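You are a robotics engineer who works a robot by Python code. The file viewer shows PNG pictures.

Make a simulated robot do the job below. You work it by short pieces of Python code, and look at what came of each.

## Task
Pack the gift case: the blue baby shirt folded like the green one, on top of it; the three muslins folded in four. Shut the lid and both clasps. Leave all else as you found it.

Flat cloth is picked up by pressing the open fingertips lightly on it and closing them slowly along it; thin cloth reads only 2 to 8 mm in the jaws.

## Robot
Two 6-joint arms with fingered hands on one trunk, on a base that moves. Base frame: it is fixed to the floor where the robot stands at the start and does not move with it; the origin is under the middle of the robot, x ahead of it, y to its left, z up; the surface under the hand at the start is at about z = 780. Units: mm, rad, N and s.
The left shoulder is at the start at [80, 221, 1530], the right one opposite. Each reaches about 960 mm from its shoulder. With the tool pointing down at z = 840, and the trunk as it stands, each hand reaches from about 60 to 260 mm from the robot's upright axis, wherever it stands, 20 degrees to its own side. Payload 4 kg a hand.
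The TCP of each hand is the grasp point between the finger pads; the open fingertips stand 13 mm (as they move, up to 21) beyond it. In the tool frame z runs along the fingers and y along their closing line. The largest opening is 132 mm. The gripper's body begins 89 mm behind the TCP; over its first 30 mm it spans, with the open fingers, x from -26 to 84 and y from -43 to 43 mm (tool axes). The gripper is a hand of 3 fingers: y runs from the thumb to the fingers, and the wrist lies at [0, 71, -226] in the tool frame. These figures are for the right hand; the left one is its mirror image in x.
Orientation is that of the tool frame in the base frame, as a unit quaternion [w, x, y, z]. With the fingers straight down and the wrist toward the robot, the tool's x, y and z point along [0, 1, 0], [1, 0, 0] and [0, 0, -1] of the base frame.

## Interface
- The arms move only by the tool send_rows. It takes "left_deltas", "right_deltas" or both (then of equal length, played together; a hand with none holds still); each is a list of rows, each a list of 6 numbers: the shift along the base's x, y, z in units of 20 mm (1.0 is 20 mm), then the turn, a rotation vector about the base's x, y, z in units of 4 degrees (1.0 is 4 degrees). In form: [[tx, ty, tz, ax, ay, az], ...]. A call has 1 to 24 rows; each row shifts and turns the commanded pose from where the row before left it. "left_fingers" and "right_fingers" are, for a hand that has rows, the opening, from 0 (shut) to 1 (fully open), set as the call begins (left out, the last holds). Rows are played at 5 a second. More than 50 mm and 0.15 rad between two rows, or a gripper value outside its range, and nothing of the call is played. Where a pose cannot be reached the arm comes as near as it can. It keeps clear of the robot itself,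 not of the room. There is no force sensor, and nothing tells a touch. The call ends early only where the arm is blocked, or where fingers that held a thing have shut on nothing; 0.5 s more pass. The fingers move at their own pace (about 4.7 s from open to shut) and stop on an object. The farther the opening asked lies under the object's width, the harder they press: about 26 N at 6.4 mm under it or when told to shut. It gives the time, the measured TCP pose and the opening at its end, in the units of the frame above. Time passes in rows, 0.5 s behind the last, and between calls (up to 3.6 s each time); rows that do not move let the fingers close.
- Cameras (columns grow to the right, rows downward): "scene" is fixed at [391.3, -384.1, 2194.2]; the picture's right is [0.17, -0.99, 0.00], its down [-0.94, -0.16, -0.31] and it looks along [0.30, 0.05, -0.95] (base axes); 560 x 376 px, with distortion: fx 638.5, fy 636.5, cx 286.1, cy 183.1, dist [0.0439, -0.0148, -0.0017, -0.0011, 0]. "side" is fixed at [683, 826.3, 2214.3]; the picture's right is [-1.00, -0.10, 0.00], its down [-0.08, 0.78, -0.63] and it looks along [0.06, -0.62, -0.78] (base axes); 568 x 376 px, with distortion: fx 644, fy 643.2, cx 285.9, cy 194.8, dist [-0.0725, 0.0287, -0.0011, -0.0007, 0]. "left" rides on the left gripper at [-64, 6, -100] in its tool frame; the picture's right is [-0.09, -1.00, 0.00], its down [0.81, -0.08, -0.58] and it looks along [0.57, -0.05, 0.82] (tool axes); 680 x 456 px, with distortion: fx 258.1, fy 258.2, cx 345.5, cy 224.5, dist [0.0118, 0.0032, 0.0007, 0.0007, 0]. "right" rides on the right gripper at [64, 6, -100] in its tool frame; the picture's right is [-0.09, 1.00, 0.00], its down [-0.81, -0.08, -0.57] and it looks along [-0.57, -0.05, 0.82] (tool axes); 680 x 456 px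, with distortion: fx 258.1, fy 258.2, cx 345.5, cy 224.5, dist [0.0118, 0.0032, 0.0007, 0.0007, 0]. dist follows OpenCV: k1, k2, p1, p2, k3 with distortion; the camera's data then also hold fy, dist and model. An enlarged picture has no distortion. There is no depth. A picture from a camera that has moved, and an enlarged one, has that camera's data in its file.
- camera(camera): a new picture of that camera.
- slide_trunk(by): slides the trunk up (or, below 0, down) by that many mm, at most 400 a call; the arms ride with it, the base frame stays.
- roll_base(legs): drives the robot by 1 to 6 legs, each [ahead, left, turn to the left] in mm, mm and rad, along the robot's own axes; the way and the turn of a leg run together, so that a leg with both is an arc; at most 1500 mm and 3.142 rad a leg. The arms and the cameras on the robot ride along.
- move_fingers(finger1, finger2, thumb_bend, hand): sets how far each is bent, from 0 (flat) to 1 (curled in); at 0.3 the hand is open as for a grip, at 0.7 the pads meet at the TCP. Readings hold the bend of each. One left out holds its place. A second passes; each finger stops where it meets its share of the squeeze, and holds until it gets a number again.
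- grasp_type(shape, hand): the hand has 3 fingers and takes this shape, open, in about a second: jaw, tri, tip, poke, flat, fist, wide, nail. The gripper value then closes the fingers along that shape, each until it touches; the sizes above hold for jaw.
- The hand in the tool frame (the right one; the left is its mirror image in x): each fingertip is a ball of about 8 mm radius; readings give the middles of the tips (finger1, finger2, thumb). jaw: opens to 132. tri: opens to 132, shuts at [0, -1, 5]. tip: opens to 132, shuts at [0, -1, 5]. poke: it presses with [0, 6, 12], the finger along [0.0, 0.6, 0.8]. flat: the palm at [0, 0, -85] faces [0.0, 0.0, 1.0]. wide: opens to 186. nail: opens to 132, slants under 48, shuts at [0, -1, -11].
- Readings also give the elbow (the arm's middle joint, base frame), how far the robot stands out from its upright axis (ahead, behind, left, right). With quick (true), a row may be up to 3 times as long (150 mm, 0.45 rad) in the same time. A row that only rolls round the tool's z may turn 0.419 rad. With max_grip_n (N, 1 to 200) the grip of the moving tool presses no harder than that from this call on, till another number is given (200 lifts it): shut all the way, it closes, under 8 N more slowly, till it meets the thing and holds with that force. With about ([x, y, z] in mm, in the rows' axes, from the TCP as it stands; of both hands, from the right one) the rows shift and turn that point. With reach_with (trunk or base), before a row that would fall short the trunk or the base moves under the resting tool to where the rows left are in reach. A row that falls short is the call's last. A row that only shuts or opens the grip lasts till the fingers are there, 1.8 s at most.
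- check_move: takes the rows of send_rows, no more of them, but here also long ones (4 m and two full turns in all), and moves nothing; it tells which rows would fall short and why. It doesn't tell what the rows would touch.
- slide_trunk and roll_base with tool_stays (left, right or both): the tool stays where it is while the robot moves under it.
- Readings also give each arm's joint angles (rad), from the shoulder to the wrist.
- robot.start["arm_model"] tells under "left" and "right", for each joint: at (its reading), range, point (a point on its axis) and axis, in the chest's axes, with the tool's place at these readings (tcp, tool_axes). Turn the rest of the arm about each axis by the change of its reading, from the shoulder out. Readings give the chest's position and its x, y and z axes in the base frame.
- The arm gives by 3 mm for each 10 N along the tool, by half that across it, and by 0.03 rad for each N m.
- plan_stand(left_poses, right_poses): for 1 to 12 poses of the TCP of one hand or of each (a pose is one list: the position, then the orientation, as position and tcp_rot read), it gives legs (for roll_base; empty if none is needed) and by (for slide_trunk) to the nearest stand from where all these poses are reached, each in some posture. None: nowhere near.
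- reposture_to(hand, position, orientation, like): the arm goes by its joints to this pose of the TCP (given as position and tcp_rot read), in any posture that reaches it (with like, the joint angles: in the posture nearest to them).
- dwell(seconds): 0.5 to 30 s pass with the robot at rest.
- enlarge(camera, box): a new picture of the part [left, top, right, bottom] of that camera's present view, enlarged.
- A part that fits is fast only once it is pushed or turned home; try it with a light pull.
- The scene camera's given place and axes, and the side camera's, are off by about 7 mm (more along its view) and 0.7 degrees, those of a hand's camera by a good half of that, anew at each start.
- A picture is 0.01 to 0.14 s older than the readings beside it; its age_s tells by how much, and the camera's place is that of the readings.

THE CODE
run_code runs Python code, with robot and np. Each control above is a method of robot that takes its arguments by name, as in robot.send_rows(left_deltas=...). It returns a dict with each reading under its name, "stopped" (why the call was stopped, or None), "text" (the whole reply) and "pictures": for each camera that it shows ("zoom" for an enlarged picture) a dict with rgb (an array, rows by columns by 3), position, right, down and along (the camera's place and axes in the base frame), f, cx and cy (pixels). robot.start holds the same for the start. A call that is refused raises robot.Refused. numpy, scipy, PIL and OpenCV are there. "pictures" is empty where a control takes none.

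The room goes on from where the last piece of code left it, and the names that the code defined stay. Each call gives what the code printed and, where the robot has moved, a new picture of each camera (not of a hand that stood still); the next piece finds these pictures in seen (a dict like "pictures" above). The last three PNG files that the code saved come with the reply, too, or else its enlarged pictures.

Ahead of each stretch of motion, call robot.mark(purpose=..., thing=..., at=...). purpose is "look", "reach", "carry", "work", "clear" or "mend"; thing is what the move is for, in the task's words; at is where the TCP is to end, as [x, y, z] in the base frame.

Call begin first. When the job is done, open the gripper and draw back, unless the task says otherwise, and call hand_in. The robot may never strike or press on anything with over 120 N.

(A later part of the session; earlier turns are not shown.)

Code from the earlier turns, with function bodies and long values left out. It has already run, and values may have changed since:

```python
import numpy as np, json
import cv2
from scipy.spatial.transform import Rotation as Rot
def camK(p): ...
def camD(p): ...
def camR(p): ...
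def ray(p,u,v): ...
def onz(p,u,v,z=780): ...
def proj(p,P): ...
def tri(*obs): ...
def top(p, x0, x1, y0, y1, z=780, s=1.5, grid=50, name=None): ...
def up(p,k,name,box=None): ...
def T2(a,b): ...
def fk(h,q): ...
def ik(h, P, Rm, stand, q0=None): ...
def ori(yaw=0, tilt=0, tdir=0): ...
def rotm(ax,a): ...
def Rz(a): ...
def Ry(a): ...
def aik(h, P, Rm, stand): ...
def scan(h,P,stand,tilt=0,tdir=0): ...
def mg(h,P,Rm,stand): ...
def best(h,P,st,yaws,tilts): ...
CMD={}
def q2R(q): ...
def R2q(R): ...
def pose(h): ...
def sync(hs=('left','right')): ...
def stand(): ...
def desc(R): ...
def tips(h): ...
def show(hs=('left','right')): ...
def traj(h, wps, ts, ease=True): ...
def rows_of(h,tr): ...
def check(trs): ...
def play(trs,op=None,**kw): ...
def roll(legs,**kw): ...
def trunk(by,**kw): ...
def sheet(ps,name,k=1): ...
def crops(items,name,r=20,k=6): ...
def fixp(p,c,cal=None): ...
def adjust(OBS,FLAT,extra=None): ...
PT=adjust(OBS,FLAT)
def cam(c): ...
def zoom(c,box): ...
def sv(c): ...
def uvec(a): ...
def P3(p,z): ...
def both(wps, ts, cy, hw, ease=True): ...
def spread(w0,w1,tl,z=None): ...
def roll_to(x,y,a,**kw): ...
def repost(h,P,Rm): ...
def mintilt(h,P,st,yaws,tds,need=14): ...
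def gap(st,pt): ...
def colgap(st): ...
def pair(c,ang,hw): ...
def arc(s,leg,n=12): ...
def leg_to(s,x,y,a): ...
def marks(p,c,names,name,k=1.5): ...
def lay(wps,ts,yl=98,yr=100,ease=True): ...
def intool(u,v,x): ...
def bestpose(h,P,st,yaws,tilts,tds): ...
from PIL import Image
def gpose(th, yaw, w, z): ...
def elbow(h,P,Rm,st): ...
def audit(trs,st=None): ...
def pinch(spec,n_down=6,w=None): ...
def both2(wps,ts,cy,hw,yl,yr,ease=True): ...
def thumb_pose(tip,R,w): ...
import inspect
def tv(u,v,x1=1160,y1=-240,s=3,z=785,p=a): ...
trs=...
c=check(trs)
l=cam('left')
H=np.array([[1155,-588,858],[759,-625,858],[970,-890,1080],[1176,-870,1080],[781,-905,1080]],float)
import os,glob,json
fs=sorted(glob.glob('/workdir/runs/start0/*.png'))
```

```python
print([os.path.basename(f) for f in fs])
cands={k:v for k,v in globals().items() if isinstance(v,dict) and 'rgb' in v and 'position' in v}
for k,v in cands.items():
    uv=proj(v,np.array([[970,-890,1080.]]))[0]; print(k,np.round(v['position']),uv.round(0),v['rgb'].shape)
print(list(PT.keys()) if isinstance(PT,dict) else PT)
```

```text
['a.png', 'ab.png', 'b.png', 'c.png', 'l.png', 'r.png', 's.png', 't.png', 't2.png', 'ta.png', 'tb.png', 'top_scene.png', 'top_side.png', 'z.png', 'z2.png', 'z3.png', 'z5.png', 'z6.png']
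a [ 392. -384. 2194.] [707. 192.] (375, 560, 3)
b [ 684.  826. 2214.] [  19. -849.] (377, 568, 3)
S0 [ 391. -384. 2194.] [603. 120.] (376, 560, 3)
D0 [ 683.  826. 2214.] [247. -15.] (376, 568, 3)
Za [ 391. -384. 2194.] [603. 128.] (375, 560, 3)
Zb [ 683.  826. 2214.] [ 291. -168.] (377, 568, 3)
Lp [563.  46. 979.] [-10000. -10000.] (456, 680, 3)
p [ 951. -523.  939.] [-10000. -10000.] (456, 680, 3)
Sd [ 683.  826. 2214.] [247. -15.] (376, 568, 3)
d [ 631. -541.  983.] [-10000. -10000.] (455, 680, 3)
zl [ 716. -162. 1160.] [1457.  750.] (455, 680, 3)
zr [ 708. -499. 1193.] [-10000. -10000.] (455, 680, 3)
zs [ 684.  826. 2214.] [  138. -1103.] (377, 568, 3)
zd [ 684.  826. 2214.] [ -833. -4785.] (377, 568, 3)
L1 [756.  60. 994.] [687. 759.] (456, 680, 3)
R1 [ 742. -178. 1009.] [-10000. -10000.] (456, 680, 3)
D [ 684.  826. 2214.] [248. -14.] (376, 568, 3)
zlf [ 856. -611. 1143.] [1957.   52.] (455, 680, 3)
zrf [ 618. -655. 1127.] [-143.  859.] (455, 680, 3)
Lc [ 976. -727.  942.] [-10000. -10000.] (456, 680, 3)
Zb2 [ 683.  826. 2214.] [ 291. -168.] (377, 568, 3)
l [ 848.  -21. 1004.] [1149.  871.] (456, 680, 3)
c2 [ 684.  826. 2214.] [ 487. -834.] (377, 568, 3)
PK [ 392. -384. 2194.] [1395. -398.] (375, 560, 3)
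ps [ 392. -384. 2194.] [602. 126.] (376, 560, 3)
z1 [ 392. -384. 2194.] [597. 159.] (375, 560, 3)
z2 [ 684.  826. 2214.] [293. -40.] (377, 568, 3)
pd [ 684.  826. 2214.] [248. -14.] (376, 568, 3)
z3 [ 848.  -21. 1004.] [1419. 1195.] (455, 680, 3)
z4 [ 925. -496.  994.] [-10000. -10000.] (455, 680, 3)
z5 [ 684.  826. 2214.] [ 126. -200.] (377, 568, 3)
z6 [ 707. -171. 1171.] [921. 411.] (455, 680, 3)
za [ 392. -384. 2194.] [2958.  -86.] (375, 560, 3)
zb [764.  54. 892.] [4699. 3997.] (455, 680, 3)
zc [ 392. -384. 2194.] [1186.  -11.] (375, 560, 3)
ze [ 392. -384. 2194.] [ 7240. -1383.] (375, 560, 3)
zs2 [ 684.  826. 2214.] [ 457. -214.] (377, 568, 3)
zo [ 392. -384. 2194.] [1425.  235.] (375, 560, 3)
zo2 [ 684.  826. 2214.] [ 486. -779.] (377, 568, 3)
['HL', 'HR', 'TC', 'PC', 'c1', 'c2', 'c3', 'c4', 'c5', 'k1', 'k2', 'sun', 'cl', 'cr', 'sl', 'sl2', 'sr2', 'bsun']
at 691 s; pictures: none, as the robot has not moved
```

```python
z2=zoom('side',[270,0,470,110]); s=cam('side'); a=cam('scene')
for uv in [(330,47),(360,47),(420,44),(500,42),(310,47)]: print(uv,onz(s,*uv,780).round(0))
z1=zoom('scene',[470,0,560,110]); z3=zoom('scene',[470,200,560,376])
print({k:np.round(v) for k,v in PT.items()})
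```

```text
(330, 47) [ 708. -995.  780.]
(360, 47) [  603. -1005.   780.]
(420, 44) [  392. -1043.   780.]
(500, 42) [  105. -1084.   780.]
(310, 47) [ 778. -989.  780.]
{'HL': array([606.,  39., 782.]), 'HR': array([ 605., -229.,  782.]), 'TC': array([498., 111., 779.]), 'PC': array([ 552., -333.,  783.]), 'c1': array([1155., -588.,  857.]), 'c2': array([ 759., -625.,  859.]), 'c3': array([ 781., -844.,  860.]), 'c4': array([1176., -810.,  856.]), 'c5': array([ 758., -625.,  778.]), 'k1': array([1067., -591.,  836.]), 'k2': array([ 848., -612.,  836.]), 'sun': array([ 874., -697.,  799.]), 'cl': array([959., -48., 782.]), 'cr': array([ 959., -141.,  782.]), 'sl': array([868., 121., 782.]), 'sl2': array([795.,  74., 782.]), 'sr2': array([ 793., -270.,  782.]), 'bsun': array([844., -94., 782.])}
at 691 s; pictures: 943_zoom.png, 946_zoom.png, 947_zoom.png
```

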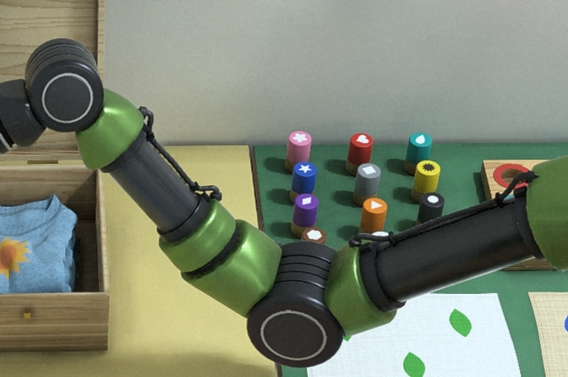

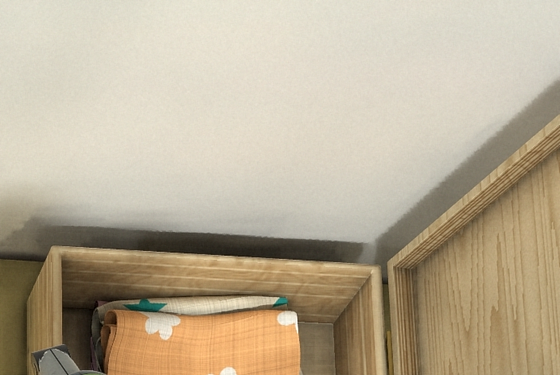

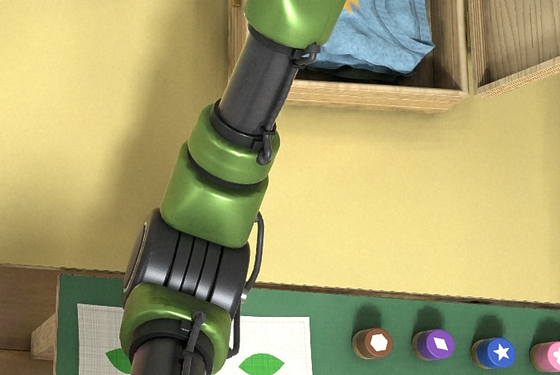

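```python
sA=zoom('side',[165,40,255,135]); sB=zoom('side',[245,35,335,130]); 
cA=zoom('scene',[410,50,560,130]); cB=zoom('scene',[410,185,560,270])
for n,p in (('sA',sA),('sB',sB)): Image.fromarray(p['rgb']).save(n+'.png')
Image.fromarray(np.vstack([cA['rgb'],cB['rgb']])).save('cAB.png')
```

```text
at 691 s; pictures: sA.png, sB.png, cAB.png
```

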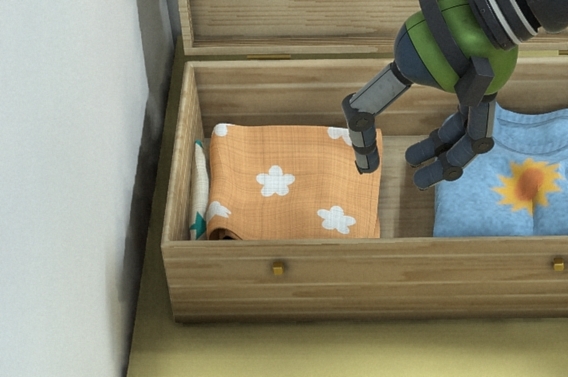

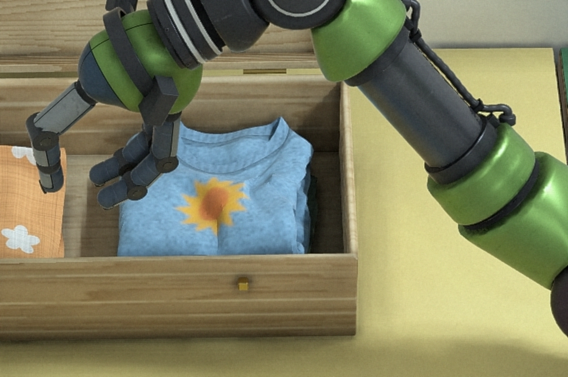

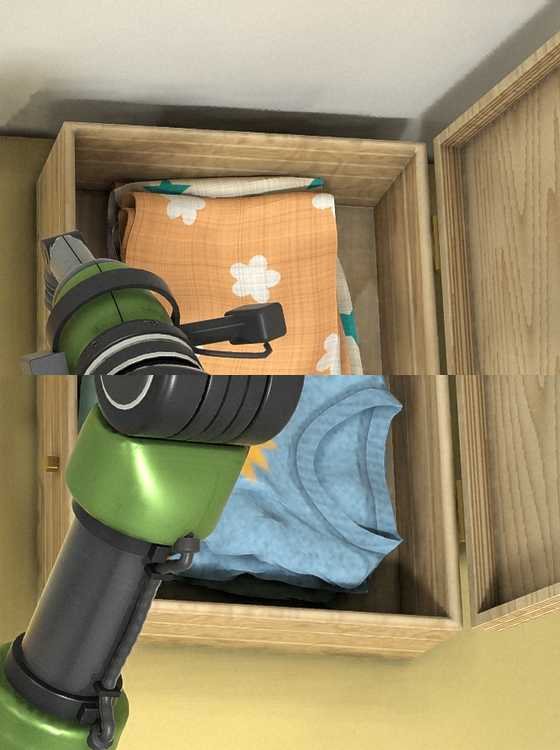

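```python
c1=tri((sA,161,245),(cA,63,122)); c4=tri((sA,185,62),(cA,425,143)); print('c1',c1,'c4',c4)
print('c2',onz(sB,357,256,858).round(1),'c3',onz(cB,461,622-375,858).round(1))
print('k2',tri((sB,243,285),(cB,52,463-375)),'k1',onz(sA,278,268,836).round(1))
print('hinge far',tri((sA,262,56),(cA,437,242)),'hinge near',tri((sB,265,71),(cB,460,510-375)))
print('lid corner far',tri((sA,183,53),(cA,435,138)))
s=cam('side'); 
# lid far edge: rays
print(onz(cA,560,35,1000).round(0),onz(cA,560,35,950).round(0), onz(cB,560,595-375,950).round(0))
```

```text
c1 (array([1154.6, -589.4,  857.9]), [0.5, 0.5]) c4 (array([1179.7, -812.8,  855. ]), [0.6, 0.6])
c2 [ 759.2 -635.2  858. ] c3 [ 785.5 -853.   858. ]
k2 (array([ 847.3, -618.5,  835.6]), [0.4, 0.4]) k1 [1066.  -595.2  836. ]
hinge far (array([1114.9, -824.1,  855.5]), [2.5, 2.5]) hinge near (array([ 851.2, -848.4,  860.9]), [0.5, 0.5])
lid corner far (array([1181.2, -817. ,  860.7]), [0.9, 0.9])
[1175. -837. 1000.] [1207. -856.  950.] [ 782. -872.  950.]
at 691 s; pictures: none, as the robot has not moved
```

```python
ang=6.5; ex=uvec(ang); ey=uvec(ang+90); ez=np.array([0,0,1.0]); H0=np.array([983,-834,859.])
def lidpt(th,r,t=0,a=0):
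    th=np.radians(th); return H0+a*ex+r*(np.cos(th)*ey+np.sin(th)*ez)+t*(-np.sin(th)*ey+np.cos(th)*ez)
def Rh(phi,beta,flip=False):
    R=ori(ang-90 if not flip else ang+90,beta,ang)
    return Rot.from_rotvec(-ex*np.radians(phi)).as_matrix()@R
print(Rh(45,20)[:,2], lidpt(105,250,12).round(0), lidpt(0,250,12).round(0))
st=stand()
for h,flip in (('right',False),('right',True),('left',False),('left',True)):
  for ch in (1147,1280,1400):
    s=(st[0],st[1],st[2],ch)
    for phi,beta in ((30,15),(45,15),(30,30),(45,30),(60,30)):
        print(h,flip,ch,phi,beta,' | '.join(mg(h,lidpt(th,250,12),Rh(phi,beta,flip),s) for th in (105,80,55,30,0)))
```

```text
[ 0.41504094 -0.62147398 -0.66446302] [ 992. -910. 1097.] [ 955. -586.  871.]
right False 1147 30 15 -1.00/ -44 |  0.07/   4 | -0.12/  48 | -0.10/  79 |  0.08/  86
right False 1147 45 15 -1.00/ -12 | -0.00/  30 | -0.11/  66 | -0.07/  88 |  0.12/  89
right False 1147 30 30 -1.00/  -2 | -0.02/  51 | -0.09/ 100 | -0.03/ 132 |  0.17/ 137
right False 1147 45 30  0.17/  30 | -0.02/  77 | -0.08/ 118 | -0.01/ 142 |  0.21/ 140
right False 1147 60 30  0.21/  58 |  0.04/ 100 | -0.01/ 132 |  0.06/ 147 |  0.28/ 135
right False 1280 30 15 -1.00/ -25 |  0.09/  26 |  0.01/  64 |  0.10/  80 |  0.36/  62
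right False 1280 45 15  0.39/   4 |  0.10/  49 |  0.05/  79 |  0.15/  85 |  0.42/  60
right False 1280 30 30  0.30/  14 |  0.09/  71 |  0.07/ 113 |  0.19/ 128 |  0.46/ 106
right False 1280 45 30  0.30/  44 |  0.13/  94 |  0.11/ 128 |  0.23/ 135 |  0.51/ 105
right False 1280 60 30  0.39/  66 |  0.23/ 111 |  0.20/ 136 |  0.32/ 133 |  0.59/  95
right False 1400 30 15 -1.00/ -28 |  0.26/  25 |  0.22/  56 |  0.35/  57 |  0.63/  19
right False 1400 45 15 -1.00/  -2 |  0.30/  44 |  0.28/  67 |  0.42/  59 |  0.56/  13
right False 1400 30 30  0.47/   8 |  0.28/  66 |  0.29/ 100 |  0.45/ 100 |  0.77/  56
right False 1400 45 30  0.52/  34 |  0.35/  86 |  0.35/ 111 |  0.51/ 103 |  0.85/  53
right False 1400 60 30  0.62/  51 |  0.46/  97 |  0.46/ 113 |  0.60/  96 |  0.83/  38
right True 1147 30 15  0.72/  26 |  0.56/  61 |  0.44/  85 |  0.39/  93 |  0.43/  79
right True 1147 45 15  0.87/  45 |  0.71/  75 |  0.59/  92 |  0.51/  90 |  0.48/  65
right True 1147 30 30  0.84/  73 |  0.66/ 112 |  0.57/ 139 |  0.54/ 147 |  0.60/ 129
right True 1147 45 30  0.90/  90 |  0.85/ 126 |  0.75/ 145 |  0.70/ 143 |  0.69/ 114
right True 1147 60 30  1.01/  98 |  0.93/ 132 |  0.93/ 145 |  0.83/ 134 |  0.74/  94
right True 1280 30 15  0.79/  33 |  0.65/  70 |  0.53/  87 |  0.48/  79 |  0.54/  41
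right True 1280 45 15  0.87/  43 |  0.77/  75 |  0.63/  83 |  0.54/  66 |  0.51/  18
right True 1280 30 30  0.98/  77 |  0.79/ 118 |  0.69/ 137 |  0.66/ 128 |  0.72/  84
right True 1280 45 30  1.14/  84 |  0.96/ 122 |  0.83/ 133 |  0.75/ 114 |  0.71/  60
right True 1280 60 30  1.13/  81 |  1.10/ 116 |  0.95/ 121 |  0.80/  94 |  0.65/  32
right True 1400 30 15  0.62/  18 |  0.76/  56 |  0.63/  65 |  0.59/  44 | -1.00/ -12
right True 1400 45 15  0.63/  18 |  0.82/  51 |  0.68/  53 |  0.57/  23 | -1.00/ -42
right True 1400 30 30  0.97/  57 |  0.94/  99 |  0.82/ 110 |  0.78/  86 |  0.69/  23
right True 1400 45 30  0.97/  55 |  1.05/  93 |  0.90/  97 |  0.78/  65 | -1.00/  -6
right True 1400 60 30  0.87/  43 |  1.09/  78 |  0.91/  76 |  0.72/  37 | -1.00/ -40
left False 1147 30 15 -1.00/-313 | -1.00/-230 | -1.00/-147 | -1.00/ -82 | -1.00/ -54
left False 1147 45 15 -1.00/-265 | -1.00/-183 | -1.00/-103 | -1.00/ -43 | -1.00/ -20
left False 1147 30 30 -1.00/-290 | -1.00/-203 | -1.00/-117 | -1.00/ -51 | -1.00/ -24
left False 1147 45 30 -1.00/-245 | -1.00/-159 | -1.00/ -76 | -1.00/ -13 |  0.50/  10
left False 1147 60 30 -1.00/-203 | -1.00/-119 | -1.00/ -39 |  0.55/  19 |  0.65/  35
left False 1280 30 15 -1.00/-300 | -1.00/-213 | -1.00/-134 | -1.00/ -82 | -1.00/ -74
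left False 1280 45 15 -1.00/-253 | -1.00/-169 | -1.00/ -94 | -1.00/ -46 | -1.00/ -44
left False 1280 30 30 -1.00/-279 | -1.00/-189 | -1.00/-107 | -1.00/ -53 | -1.00/ -48
left False 1280 45 30 -1.00/-235 | -1.00/-147 | -1.00/ -68 | -1.00/ -18 | -1.00/ -19
left False 1280 60 30 -1.00/-197 | -1.00/-111 | -1.00/ -36 |  0.47/   8 | -1.00/  -0
left False 1400 30 15 -1.00/-302 | -1.00/-214 | -1.00/-141 | -1.00/-100 | -1.00/-110
left False 1400 45 15 -1.00/-258 | -1.00/-173 | -1.00/-103 | -1.00/ -68 | -1.00/ -85
left False 1400 30 30 -1.00/-283 | -1.00/-193 | -1.00/-116 | -1.00/ -75 | -1.00/ -89
left False 1400 45 30 -1.00/-242 | -1.00/-153 | -1.00/ -80 | -1.00/ -44 | -1.00/ -63
left False 1400 60 30 -1.00/-208 | -1.00/-121 | -1.00/ -53 | -1.00/ -23 | -1.00/ -50
left True 1147 30 15 -1.00/-206 | -1.00/-127 | -1.00/ -52 | -1.00/  -0 |  0.54/  12
left True 1147 45 15 -1.00/-176 | -1.00/ -97 | -1.00/ -27 |  0.62/  18 |  0.65/  20
left True 1147 30 30 -1.00/-180 | -1.00/ -97 | -1.00/ -19 |  0.81/  35 |  0.89/  45
left True 1147 45 30 -1.00/-154 | -1.00/ -71 |  0.38/   4 |  0.93/  51 |  0.93/  51
left True 1147 60 30 -1.00/-140 | -1.00/ -57 |  0.57/  14 |  0.96/  54 |  0.87/  43
left True 1280 30 15 -1.00/-201 | -1.00/-119 | -1.00/ -51 | -1.00/ -12 | -1.00/ -23
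left True 1280 45 15 -1.00/-178 | -1.00/ -98 | -1.00/ -34 | -1.00/  -4 | -1.00/ -24
left True 1280 30 30 -1.00/-178 | -1.00/ -92 | -1.00/ -20 |  0.64/  19 |  0.42/   5
left True 1280 45 30 -1.00/-158 | -1.00/ -74 | -1.00/  -6 |  0.71/  25 |  0.33/   2
left True 1280 60 30 -1.00/-152 | -1.00/ -69 | -1.00/  -6 |  0.63/  18 | -1.00/ -14
left True 1400 30 15 -1.00/-213 | -1.00/-131 | -1.00/ -68 | -1.00/ -43 | -1.00/ -72
left True 1400 45 15 -1.00/-196 | -1.00/-117 | -1.00/ -60 | -1.00/ -43 | -1.00/ -81
left True 1400 30 30 -1.00/-192 | -1.00/-107 | -1.00/ -42 | -1.00/ -16 | -1.00/ -49
left True 1400 45 30 -1.00/-179 | -1.00/ -95 | -1.00/ -36 | -1.00/ -18 | -1.00/ -59
left True 1400 60 30 -1.00/-180 | -1.00/ -98 | -1.00/ -43 | -1.00/ -33 | -1.00/ -82
at 691 s; pictures: none, as the robot has not moved
```

```python
B=lidpt(105,250,12); Rg=Rh(42,28)
robot.mark(purpose='reach',thing='lid',at=B.round(0).tolist())
r=trunk(200,tool_stays='left'); show()
P1=B-Rg[:,2]*170+np.array([0,25,-10]); print(P1)
trs={'right':traj('right',[(P1,Rg)],[14])}
audit(trs); c=check(trs)
if 'every row is in reach' in c['text']:
    play(trs,op={'right':30}); show(['right'])
    V1=cam('right')
```

```text
t 694.2 stopped None stand [ 1.7770e+02 -3.2160e+02  1.0000e-03  1.3461e+03]
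left [809.9 -70.3 904.9] err [0. 0. 0.] (134.8, 0.5, -94) open 30.1 bend [0.61, 0.61, 0.6] tips [[-12.7, 22.9, 4.9], [12.2, 23.3, 5.3], [-0.4, -23.4, 4.5]] tipz [899.8 899.5 900.5] q [0.15, 0.398, 0.0, 1.628, 0.555, -1.567, 2.33]
right [ 964.  -590.4 1164.3] err [0. 0. 0.] (-155.2, 25.9, 5) open 26.6 bend [0.62, 0.62, 0.62] tips [[11.8, 21.7, 5.4], [-11.8, 21.1, 4.8], [-0.2, -22.1, 3.5]] tipz [1152.3 1149.6 1170.2] q [0.169, 0.794, 0.0, 1.618, 0.456, -1.353, 2.646]
[ 900.96998575 -794.04858871 1198.92247695]
right rows 14 max step 16.6 mm 0.130 rad min margin -0.14 at row 13 min slack 147 [ 0.34  0.91  0.    1.57  0.22 -2.15  0.95]
    right lowest elbow [ 554. -591. 1117.] row 0 
right hand would fall short: row 11, 12, 13, 14 (row 11: joint 5 at its end (1 is at the shoulder); short by 16.0 mm and 0.122 rad; the last pose is in reach with the trunk moved by 100.0 mm; with reach_with the robot looks for a place from which the rows are in reach)
right fingertips at the last pose, as now bent (base frame): [[916.0, -808.0, 1215.0], [896.0, -818.0, 1206.0], [902.0, -780.0, 1183.0]]
at 694 s; pictures: scene, right, side
```

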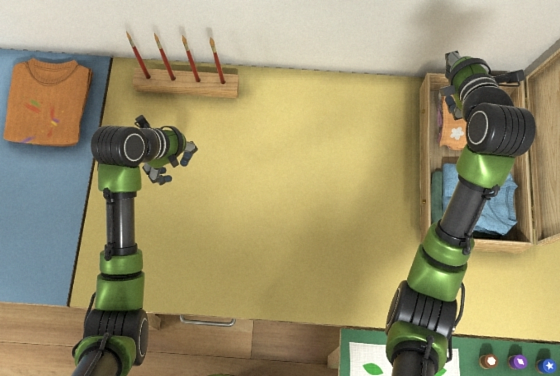

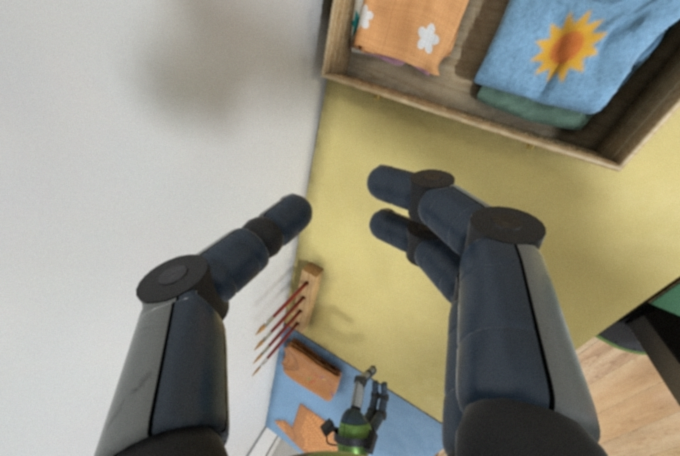

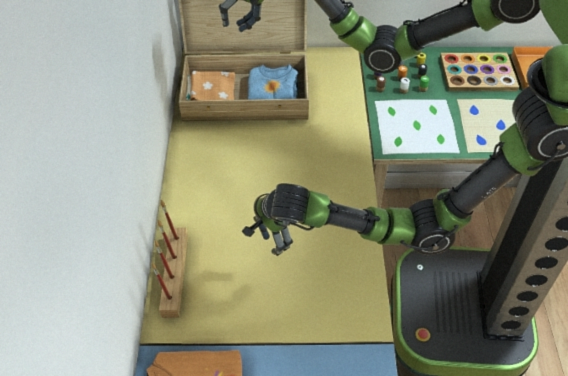

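```python
def campose(h,P,R):
    s=1 if h=='right' else -1
    pos=P+R@np.array([64*s,6,-100.]); 
    right=R@np.array([-0.09,1.0*s,0]); down=R@np.array([-0.81*s,-0.08,-0.57]); along=R@np.array([-0.57*s,-0.05,0.82])
    return pos,right,down,along
def pproj(h,P,R,X):
    pos,rt,dn,al=campose(h,np.array(P,float),R); d=np.array(X)-pos
    return np.c_[345.5+258*(d@rt)/(d@al),224.5+258*(d@dn)/(d@al)].round(0)
X=np.array([lidpt(105,250,12),lidpt(105,230,12,110),lidpt(105,230,12,-110)])
st=stand()
for P in [(960,-790,1140),(975,-800,1150),(960,-760,1130),(985,-780,1120)]:
    for phi,beta in ((45,30),(55,30),(55,40),(65,35)):
        R=Rh(phi,beta); print(P,phi,beta,mg('right',P,R,st),pproj('right',P,R,X).tolist())
z2=zoom('side',[170,35,320,130])
```

```text
(960, -790, 1140) 45 30  0.12/ 116 [[413.0, 183.0], [384.0, 63.0], [399.0, 298.0]]
(960, -790, 1140) 55 30  0.19/ 127 [[388.0, 186.0], [359.0, 69.0], [375.0, 298.0]]
(960, -790, 1140) 55 40  0.25/ 149 [[389.0, 209.0], [361.0, 105.0], [378.0, 327.0]]
(960, -790, 1140) 65 35  0.30/ 146 [[365.0, 200.0], [336.0, 90.0], [353.0, 314.0]]
(975, -800, 1150) 45 30  0.15/  99 [[397.0, 200.0], [368.0, 80.0], [384.0, 313.0]]
(975, -800, 1150) 55 30  0.21/ 111 [[373.0, 202.0], [344.0, 84.0], [361.0, 314.0]]
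(975, -800, 1150) 55 40  0.27/ 133 [[375.0, 224.0], [347.0, 117.0], [363.0, 345.0]]
(975, -800, 1150) 65 35  0.32/ 131 [[351.0, 215.0], [322.0, 103.0], [339.0, 331.0]]
(960, -760, 1130) 45 30  0.13/ 124 [[440.0, 185.0], [413.0, 72.0], [425.0, 295.0]]
(960, -760, 1130) 55 30  0.19/ 133 [[411.0, 188.0], [385.0, 79.0], [398.0, 293.0]]
(960, -760, 1130) 55 40  0.25/ 156 [[413.0, 213.0], [384.0, 115.0], [403.0, 324.0]]
(960, -760, 1130) 65 35  0.30/ 151 [[385.0, 203.0], [358.0, 102.0], [374.0, 308.0]]
(985, -780, 1120) 45 30  0.22/  94 [[439.0, 210.0], [409.0, 86.0], [423.0, 327.0]]
(985, -780, 1120) 55 30  0.28/ 104 [[413.0, 212.0], [384.0, 93.0], [398.0, 324.0]]
(985, -780, 1120) 55 40  0.34/ 126 [[415.0, 234.0], [384.0, 124.0], [404.0, 358.0]]
(985, -780, 1120) 65 35  0.39/ 122 [[389.0, 225.0], [360.0, 113.0], [377.0, 340.0]]
at 694 s; pictures: 956_zoom.png
```

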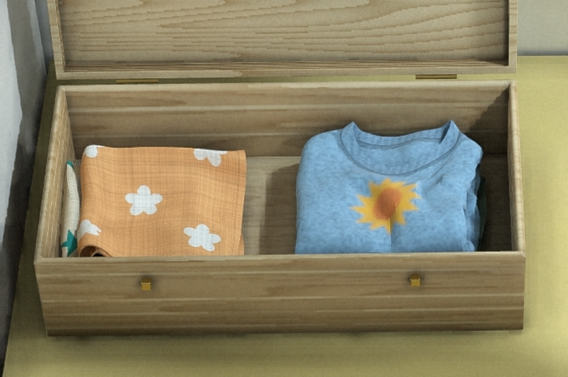

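```python
P1=np.array([950,-790,1145.]); R1=Rh(60,33); print(pproj('right',P1,R1,X))
trs={'right':traj('right',[(P1,R1)],[17])}
audit(trs); c=check(trs)
if 'every row is in reach' in c['text']:
    play(trs,op={'right':80}); show(['right'])
    V1=cam('right'); Z1=zoom('right',[230,40,500,360])
```

```text
[[371. 184.]
 [343.  74.]
 [359. 296.]]
right rows 17 max step 12.6 mm 0.122 rad min margin 0.18 at row 13 min slack 135 [ 0.21  0.82  0.    1.49  0.06 -1.82  1.05]
    right lowest elbow [ 539. -610. 1104.] row 16 
every row is in reach
right fingertips at the last pose, as now bent (base frame): [[964.0, -797.0, 1165.0], [945.0, -811.0, 1158.0], [951.0, -782.0, 1125.0]]
t 698.1 stopped None stand [ 1.7770e+02 -3.2160e+02  1.0000e-03  1.3461e+03]
right [ 950.4 -790.6 1145.3] err [ 0.4 -0.6  0.3] (-64.0, 64.6, -47) open 80.0 bend [0.46, 0.46, 0.45] tips [[12.2, 47.5, 5.0], [-12.0, 48.4, 4.9], [0.1, -48.6, 4.6]] tipz [1187.4 1181.8 1101.4] q [0.253, 0.771, 0.0, 1.536, -0.075, -1.82, 0.721]
at 698 s; pictures: scene, right, side, 960_zoom.png
```

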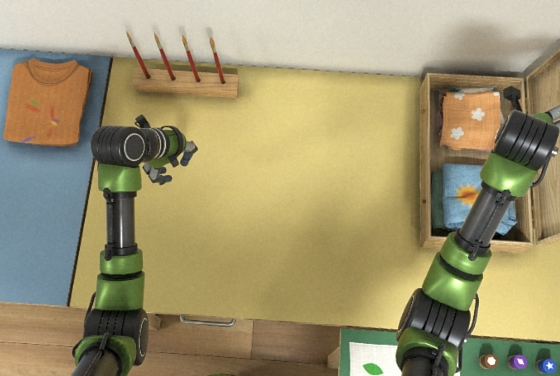

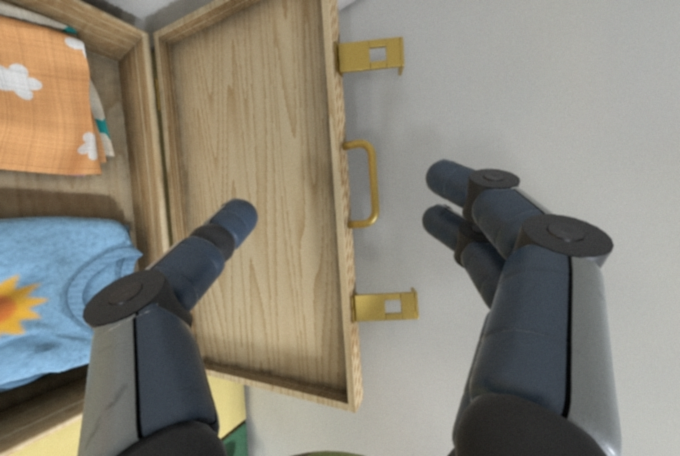

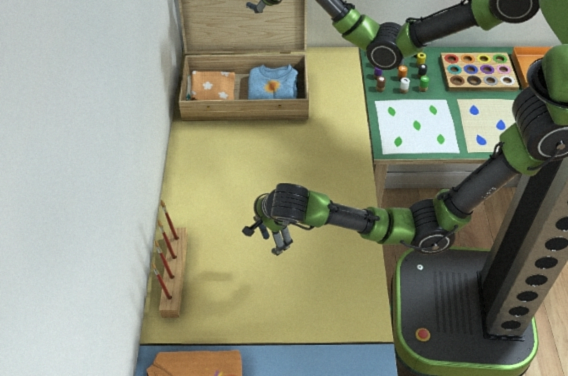

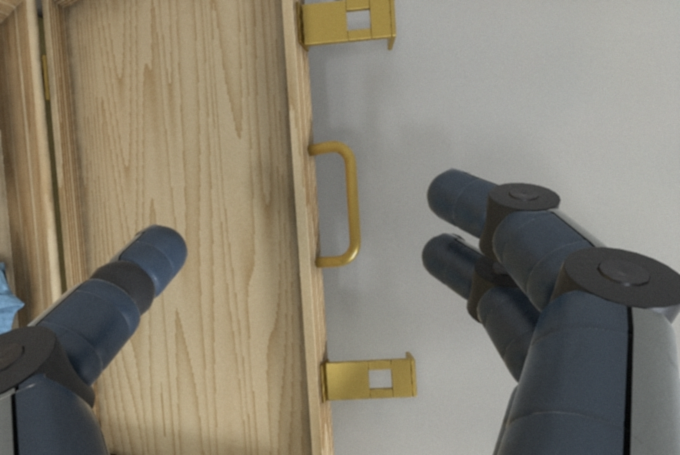

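```python
from scipy.optimize import least_squares
Z2=zoom('right',[320,120,400,245]); Z3=zoom('right',[330,270,440,340]); Z4=zoom('right',[320,25,420,90])
def ray(p,u,v):
    a=onz(p,u,v,500.); d=a-p['position']; return np.array(p['position']),d/np.linalg.norm(d)
def on_a(p,u,v,a):
    o,d=ray(p,u,v); t=(a-(o-H0)@ex)/(d@ex); X=o+t*d; q=X-H0; return X.round(1),round(np.hypot(q@ey,q@ez),1),round(np.degrees(np.arctan2(q@ez,q@ey)),1)
print('near top corner',on_a(V1,353,410,-199)); print('near top outer',on_a(V1,363,402,-199))
print('far hinge corner',on_a(V1,152,33,199))
for uv,a in (((353,307),-110),((416,305),-110),((338,58),110),((402,53),110)): print(uv,on_a(V1,*uv,a))
```

```text
Traceback (most recent call last):
  File "code259", line 4, in ray
    a=onz(p,u,v,500.); d=a-p['position']; return np.array(p['position']),d/np.linalg.norm(d)
  File "code3", line 13, in onz
    o,d=ray(p,u,v); return o+d*(z-o[2])/d[2]
        ~~~^^^^^^^
  File "code259", line 4, in ray
    a=onz(p,u,v,500.); d=a-p['position']; return np.array(p['position']),d/np.linalg.norm(d)
  File "code3", line 13, in onz
    o,d=ray(p,u,v); return o+d*(z-o[2])/d[2]
        ~~~^^^^^^^
RecursionError: maximum recursion depth exceeded
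at 698 s; pictures: 962_zoom.png, 963_zoom.png, 964_zoom.png
```

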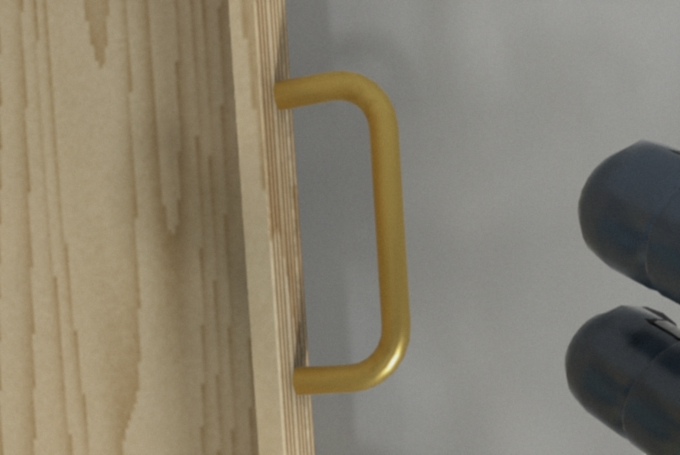

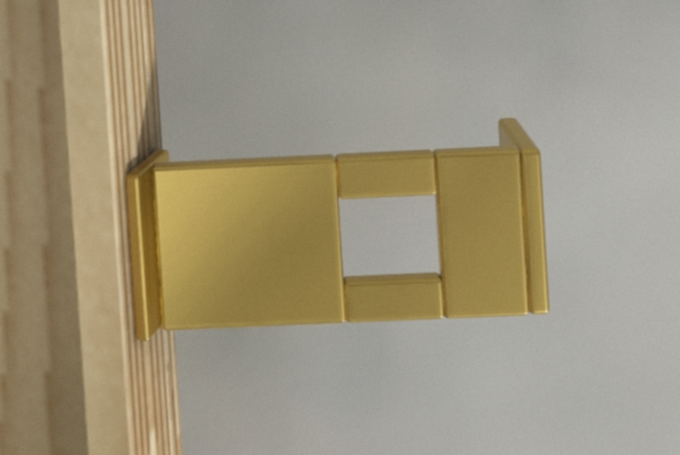

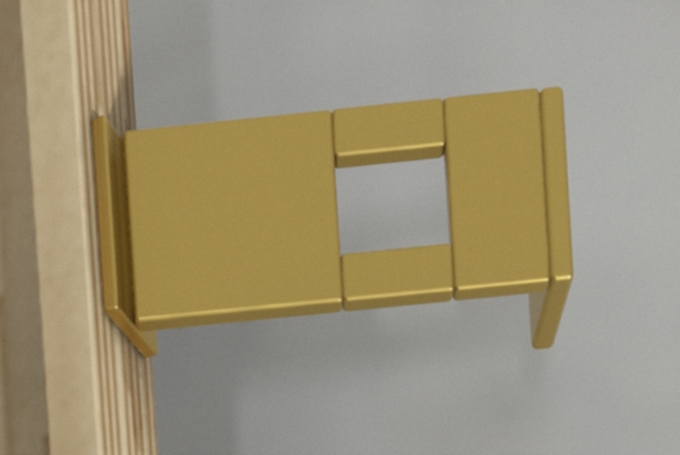

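```python
def ray(p,u,v):
    n=cv2.undistortPoints(np.array([[[u,v]]],float),camK(p),camD(p))[0,0]
    d=camR(p).T@np.array([n[0],n[1],1.]); return np.array(p['position'],float),d/np.linalg.norm(d)
def on_a(p,u,v,a):
    o,d=ray(p,u,v); t=(a-(o-H0)@ex)/(d@ex); X=o+t*d; q=X-H0; return X.round(1),round(np.hypot(q@ey,q@ez),1),round(np.degrees(np.arctan2(q@ez,q@ey)),1)
print('near top corner',on_a(V1,353,410,-199)); print('near top outer',on_a(V1,363,402,-199))
print('far hinge corner',on_a(V1,152,33,199))
for uv,a in (((353,307),-110),((416,305),-110),((338,58),110),((402,53),110)): print(uv,on_a(V1,*uv,a))
# bundle: lid angle, radius, thickness, handle half width, stand-off, hasp
obs=[(V1,353,410,lambda x:lidpt(x[0],x[1],0,-199)),(V1,363,402,lambda x:lidpt(x[0],x[1],x[2],-199)),
 (Z2,279,96,lambda x:lidpt(x[0],x[1],x[3],x[4])),(Z2,297,381,lambda x:lidpt(x[0],x[1],x[3],-x[4])),
 (Z2,382,84,lambda x:lidpt(x[0],x[5],x[3],x[4])),(Z2,397,376,lambda x:lidpt(x[0],x[5],x[3],-x[4])),
 (Z3,160,248,lambda x:lidpt(x[0],x[1]+4,x[6],-110)),(Z4,132,222,lambda x:lidpt(x[0],x[1]+4,x[6],110)),
 (Z3,544,233,lambda x:lidpt(x[0],x[7],x[8],-110)),(Z4,567,180,lambda x:lidpt(x[0],x[7],x[8],110))]
def res(x): 
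    r=[]
    for p,u,v,f in obs: r+=list((proj(p,f(x)+x[9]*ex)[0]-[u,v])/p['f']*230)
    return np.r_[r,(x[1]-225)*0.3]
s=least_squares(res,[105,225,28,14,35,250,14,280,14,0]); print(s.x.round(1),np.round(s.fun,1)); LF=s.x
print('bar',lidpt(LF[0],LF[5],LF[3],LF[9]).round(1))
```

```text
near top corner (array([ 789.8, -895.9, 1085. ]), np.float64(229.5), np.float64(100.0))
near top outer (array([ 791.2, -908.3, 1088.2]), np.float64(235.0), np.float64(102.8))
far hinge corner (array([1181.1, -815.1,  865. ]), np.float64(7.0), np.float64(121.2))
(353, 307) (array([ 879.2, -894.8, 1086.8]), np.float64(233.0), np.float64(102.1))
(416, 305) (array([ 882.1, -920.2, 1136. ]), np.float64(286.8), np.float64(105.0))
(338, 58) (array([1098.2, -873.3, 1087.1]), np.float64(234.0), np.float64(102.9))
(402, 53) (array([1101.6, -903.4, 1134. ]), np.float64(287.1), np.float64(106.7))
[100.1 231.4  13.4  14.4  35.  257.6   8.8 287.2  27.4  -1.2] [ 2.1  1.2 -2.3 -1.1 -0.2  0.9  0.2  0.1 -0.6 -0.7  0.5  0.   0.2 -0.
 -0.6  0.4  0.2 -0.5 -0.3 -0.3  1.9]
bar [ 988.5 -893.1 1110.1]
at 698 s; pictures: none, as the robot has not moved
```

```python
B=np.array([988,-890,1111.]); Rg=Rh(32,27); P2=B-Rg[:,2]*52; print(P2, mg('right',B,Rg,stand()))
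robot.mark(purpose='reach',thing='lid handle',at=B.tolist())
trs={'right':traj('right',[((958,-822,1165),Rh(46,30)),(P2,Rg)],[5,10])}
audit(trs); c=check(trs)
if 'every row is in reach' in c['text']:
    play(trs,op={'right':40}); show(['right'])
    V2=cam('right'); Z5=zoom('right',[260,90,440,290])
```

```text
[ 961.76483598 -868.27787278 1150.2920521 ]  0.31/  24
right rows 10 max step 12.4 mm 0.056 rad min margin 0.09 at row 6 min slack 57 [ 0.39  1.01  0.    1.21  0.25 -1.91  0.87]
    right lowest elbow [ 544. -614. 1110.] row 0 
every row is in reach
right fingertips at the last pose, as now bent (base frame): [[979.0, -906.0, 1177.0], [958.0, -915.0, 1168.0], [958.0, -829.0, 1122.0]]
t 701.4 stopped None stand [ 1.7770e+02 -3.2160e+02  1.0000e-03  1.3461e+03]
right [ 961.9 -868.2 1151.4] err [0.1 0.1 1.1] (-75.4, 40.7, -40) open 39.4 bend [0.58, 0.58, 0.58] tips [[11.9, 27.2, 4.0], [-11.6, 27.1, 4.8], [0.1, -28.8, 3.9]] tipz [1167.3 1157.7 1133.2] q [0.469, 1.1, 0.0, 1.042, 0.374, -1.915, 0.876]
at 701 s; pictures: scene, right, side, 968_zoom.png
```

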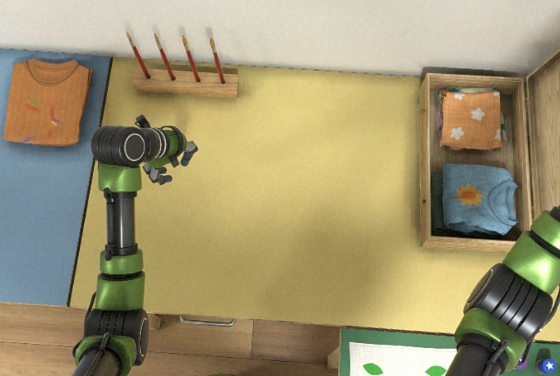

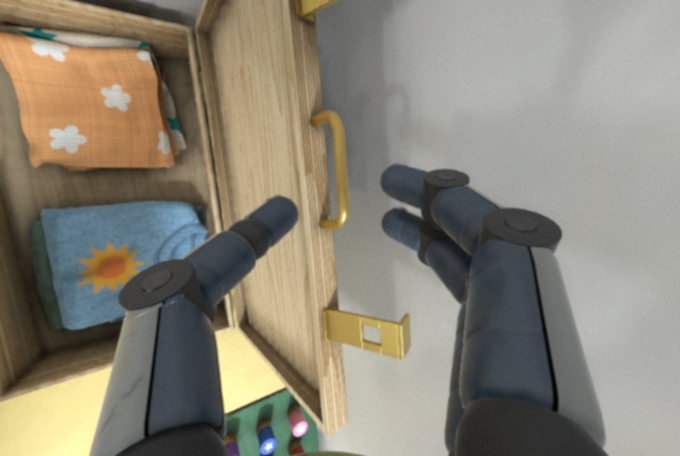

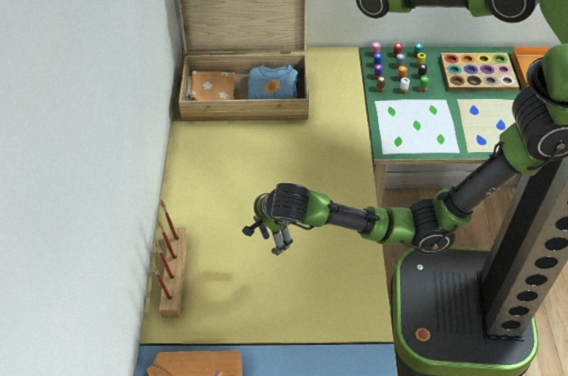

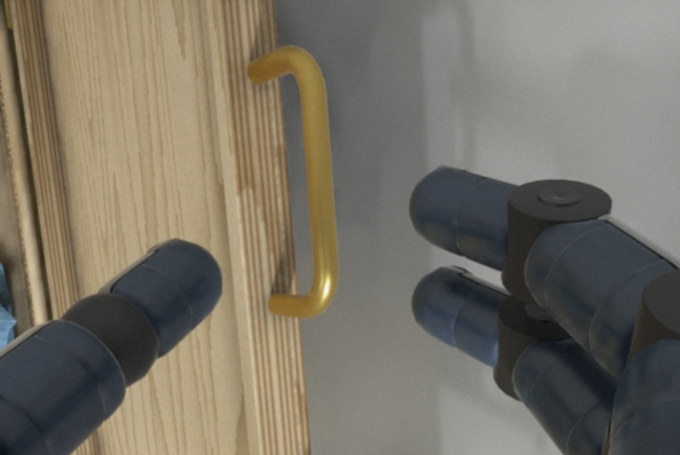

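```python
pf=tri((Z2,279,96),(Z5,254,73)); pn=tri((Z2,297,381),(Z5,273,305)); print('post far',pf,'post near',pn)
bf=tri((Z2,382,84),(Z5,309,52)); bn=tri((Z2,397,376),(Z5,327,309)); print('bar far',bf,'bar near',bn)
Bm=(bf[0]+bn[0])/2; q=Bm-H0; print(Bm,'a',q@ex,'r',np.hypot(q@ey,q@ez),'ang',np.degrees(np.arctan2(q@ez,q@ey)))
Z6=zoom('right',[315,295,425,370])
print('corner',tri((V1,353,410),(V2,326,433)))
print('tips proj',proj(V2,tips('right')).round(0))
```

```text
post far (array([1021.9, -880.2, 1087.4]), [0.1, 0.1]) post near (array([ 953.1, -887.2, 1087.3]), [0.1, 0.1])
bar far (array([1021.4, -885.4, 1112.7]), [0.4, 0.4]) bar near (array([ 953.8, -892.9, 1111.6]), [0.2, 0.2])
[ 987.6  -889.15 1112.15] a -1.6727267031878417 r 259.12315023049655 ang 102.32605348132317
corner (array([ 790.7, -894.7, 1085.8]), [0.0, 0.0])
tips proj [[400. 185.]
 [398. 228.]
 [280. 218.]]
at 701 s; pictures: 970_zoom.png
```

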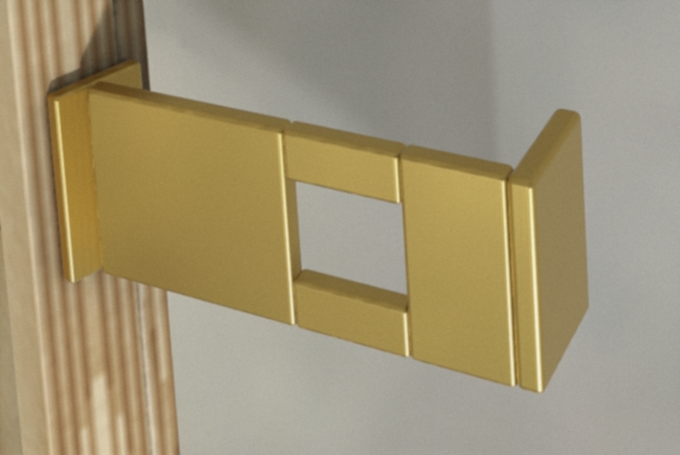

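```python
B=np.array([986.5,-889.0,1111.5]); G=B+Rg[:,2]*1.0
trs={'right':traj('right',[(G-Rg[:,2]*16,Rg),(G,Rg)],[5,9])}
audit(trs); r=play(trs,op={'right':19}); show(['right'])
Z5=zoom('right',[260,120,440,290])
if not r['stopped']:
    trs={'right':traj('right',[(G,Rg)],[6],ease=False)}
    r=play(trs,op={'right':0},max_grip_n=10); show(['right'])
    Z6=zoom('right',[260,120,440,290])
```

```text
right rows 9 max step 9.1 mm 0.000 rad min margin 0.13 at row 0 min slack 25 [ 0.46  1.11  0.    1.    0.37 -1.87  0.87]
    right lowest elbow [ 575. -697. 1213.] row 0 
t 703.6 stopped None stand [ 1.7770e+02 -3.2160e+02  1.0000e-03  1.3461e+03]
right [ 987.1 -889.7 1111.3] err [ 0.1 -0.3  0.6] (-75.4, 40.7, -40) open 19.2 bend [0.64, 0.64, 0.64] tips [[11.5, 16.9, 5.5], [-11.9, 18.5, 5.0], [-0.3, -17.7, 4.2]] tipz [1120.5 1112.8 1098.6] q [0.48, 1.166, 0.0, 0.778, 0.358, -1.733, 0.794]
t 706.9 stopped None stand [ 1.777e+02 -3.216e+02  1.000e-03  1.346e+03]
right [ 987.3 -890.  1110.7] err [ 0.3 -0.6 -0. ] (-75.4, 40.7, -40) open 2.6 bend [0.69, 0.72, 0.69] tips [[11.7, 9.1, 4.9], [-11.7, 3.2, 2.5], [0.1, -9.1, 3.4]] tipz [1116.2 1106.  1103.3] q [0.482, 1.162, 0.0, 0.785, 0.358, -1.737, 0.796]
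at 707 s; pictures: scene, right, side, 972_zoom.png, 974_zoom.png
```

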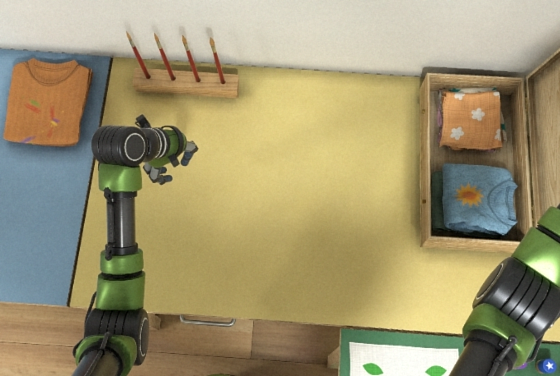

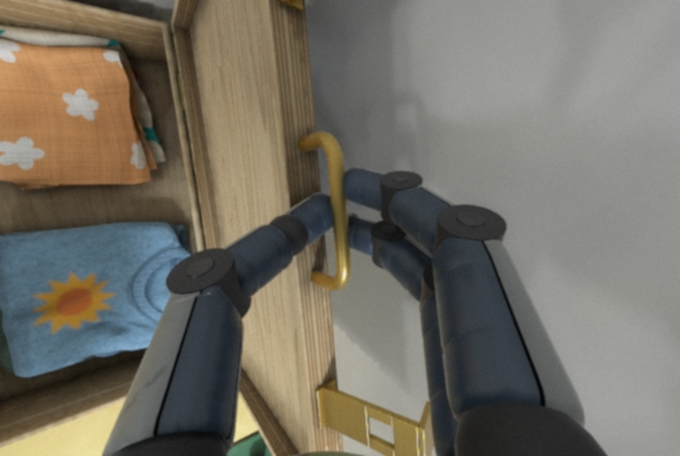

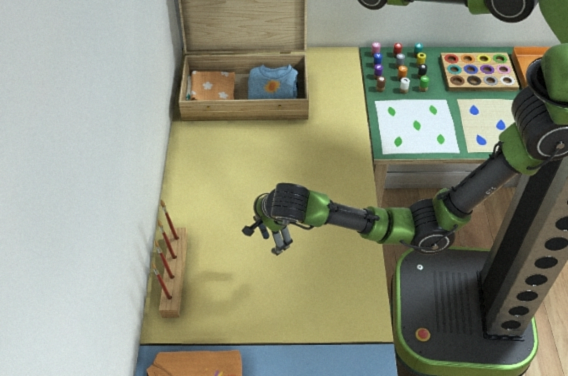

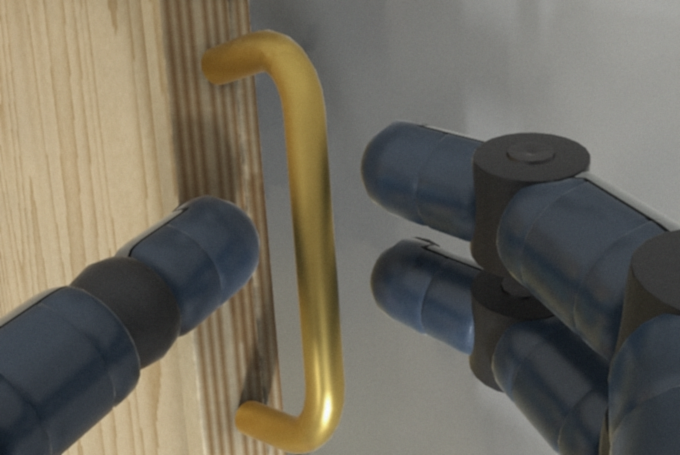

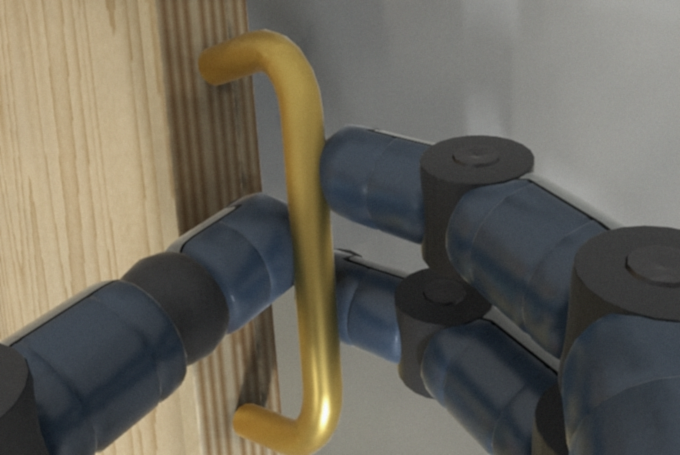

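```python
q=G-H0; r0=np.hypot(q@ey,q@ez); a0=q@ex; t0=np.degrees(np.arctan2(q@ez,q@ey)); print(r0,a0,t0)
def arcpose(t):
    f=(t0-t)/(t0-2.5); return lidpt(t,r0-4*f,0,a0),Rh(32+38*min(1,f*1.3),27)
tt=np.linspace(t0,14,9)[1:]
trs={'right':traj('right',[arcpose(t) for t in tt],list(np.arange(1,9)*3))}
audit(trs); c=check(trs)
if 'every row is in reach' in c['text']:
    robot.mark(purpose='work',thing='lid',at=arcpose(2.5)[0].round(0).tolist())
    r=play(trs); show(['right'])
    z2=zoom('side',[170,20,330,135]); z1=zoom('scene',[400,50,560,270])
```

```text
257.7928052857219 -2.294684762627257 102.43586706614587
right rows 24 max step 17.3 mm 0.033 rad min margin 0.19 at row 6 min slack 32 [ 0.26  0.9   0.    1.25  0.12 -1.82  0.93]
    right lowest elbow [ 494. -500. 1055.] row 22 
every row is in reach
right fingertips at the last pose, as now bent (base frame): [[966.0, -590.0, 930.0], [944.0, -599.0, 921.0], [954.0, -589.0, 912.0]]
t 712.2 stopped None stand [ 1.7770e+02 -3.2160e+02  1.0000e-03  1.3461e+03]
right [ 952.  -588.4  924.5] err [-0.8  0.7  4. ] (-64.5, 72.2, -55) open 2.6 bend [0.7, 0.73, 0.69] tips [[12.0, 8.1, 5.1], [-11.5, 1.9, 1.5], [0.3, -8.0, 3.3]] tipz [932.4 924.  916. ] q [-0.173, 0.562, 0.0, 1.157, -0.469, -1.374, 1.248]
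at 712 s; pictures: scene, right, side, 978_zoom.png, 979_zoom.png
```

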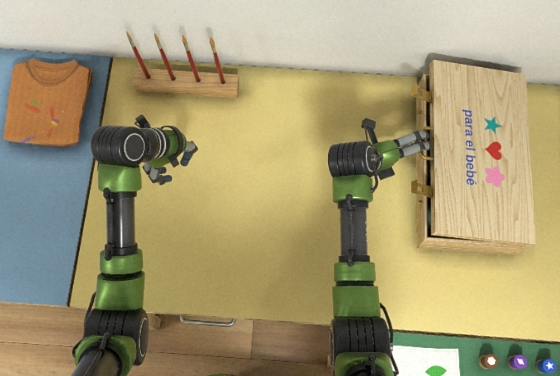

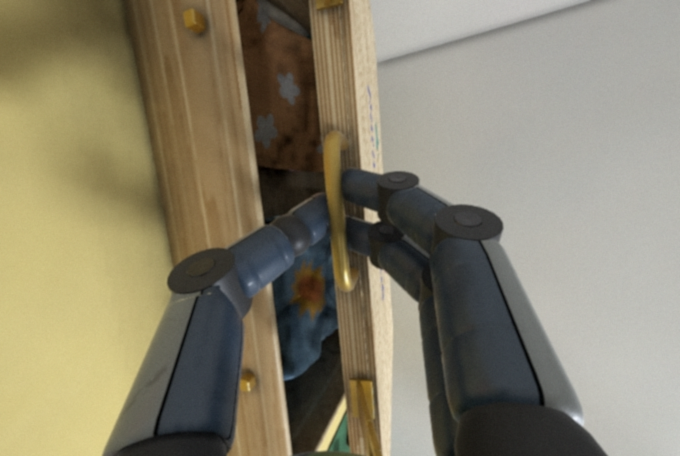

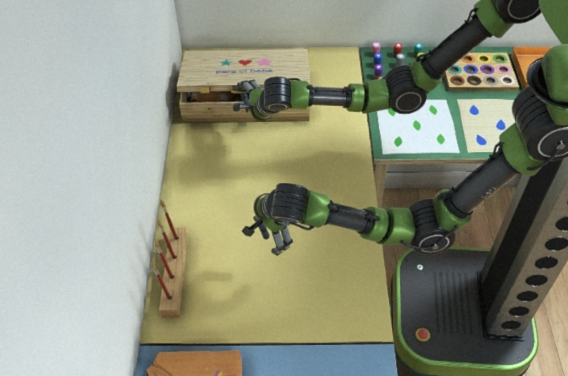

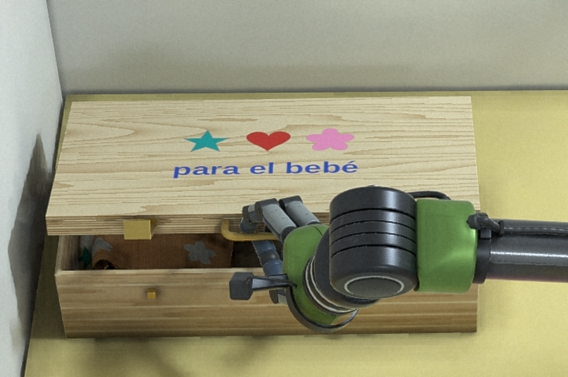

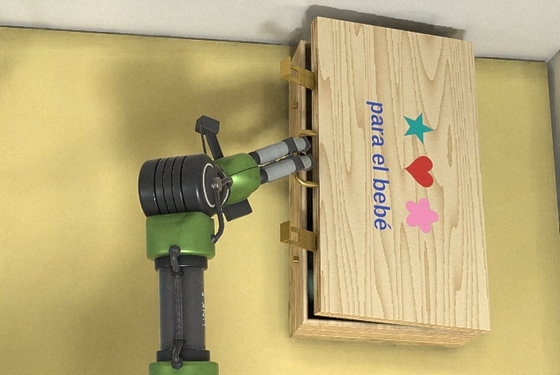

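```python
p0=CMD['right'][0]
trs={'right':traj('right',[(p0+[-0.6,5,-26],None),(p0+[-0.9,7,-48],None),(p0+[-0.9,7,-58],None)],[4,8,11])}
audit(trs); r=play(trs); show(['right'])
z2=zoom('side',[170,40,330,135]); z1=zoom('scene',[400,50,560,270]); z3=zoom('right',[180,0,480,456])
```

```text
right rows 11 max step 7.6 mm 0.000 rad min margin 0.67 at row 0 min slack 41 [-0.18  0.58  0.    1.09 -0.47 -1.33  1.27]
    right lowest elbow [ 494. -499. 1055.] row 0 
t 715.1 stopped None stand [ 1.7770e+02 -3.2160e+02  1.0000e-03  1.3461e+03]
right [ 951.8 -582.4  868.3] err [-0.1 -0.3  5.8] (-64.7, 72.3, -55) open 0.3 bend [0.69, 0.72, 0.74] tips [[13.3, 9.9, 5.5], [-12.6, 2.5, 2.4], [0.0, -4.5, 3.0]] tipz [878.1 867.9 863.2] q [-0.182, 0.579, 0.0, 0.962, -0.496, -1.218, 1.344]
at 715 s; pictures: scene, right, side, 982_zoom.png, 983_zoom.png, 984_zoom.png
```

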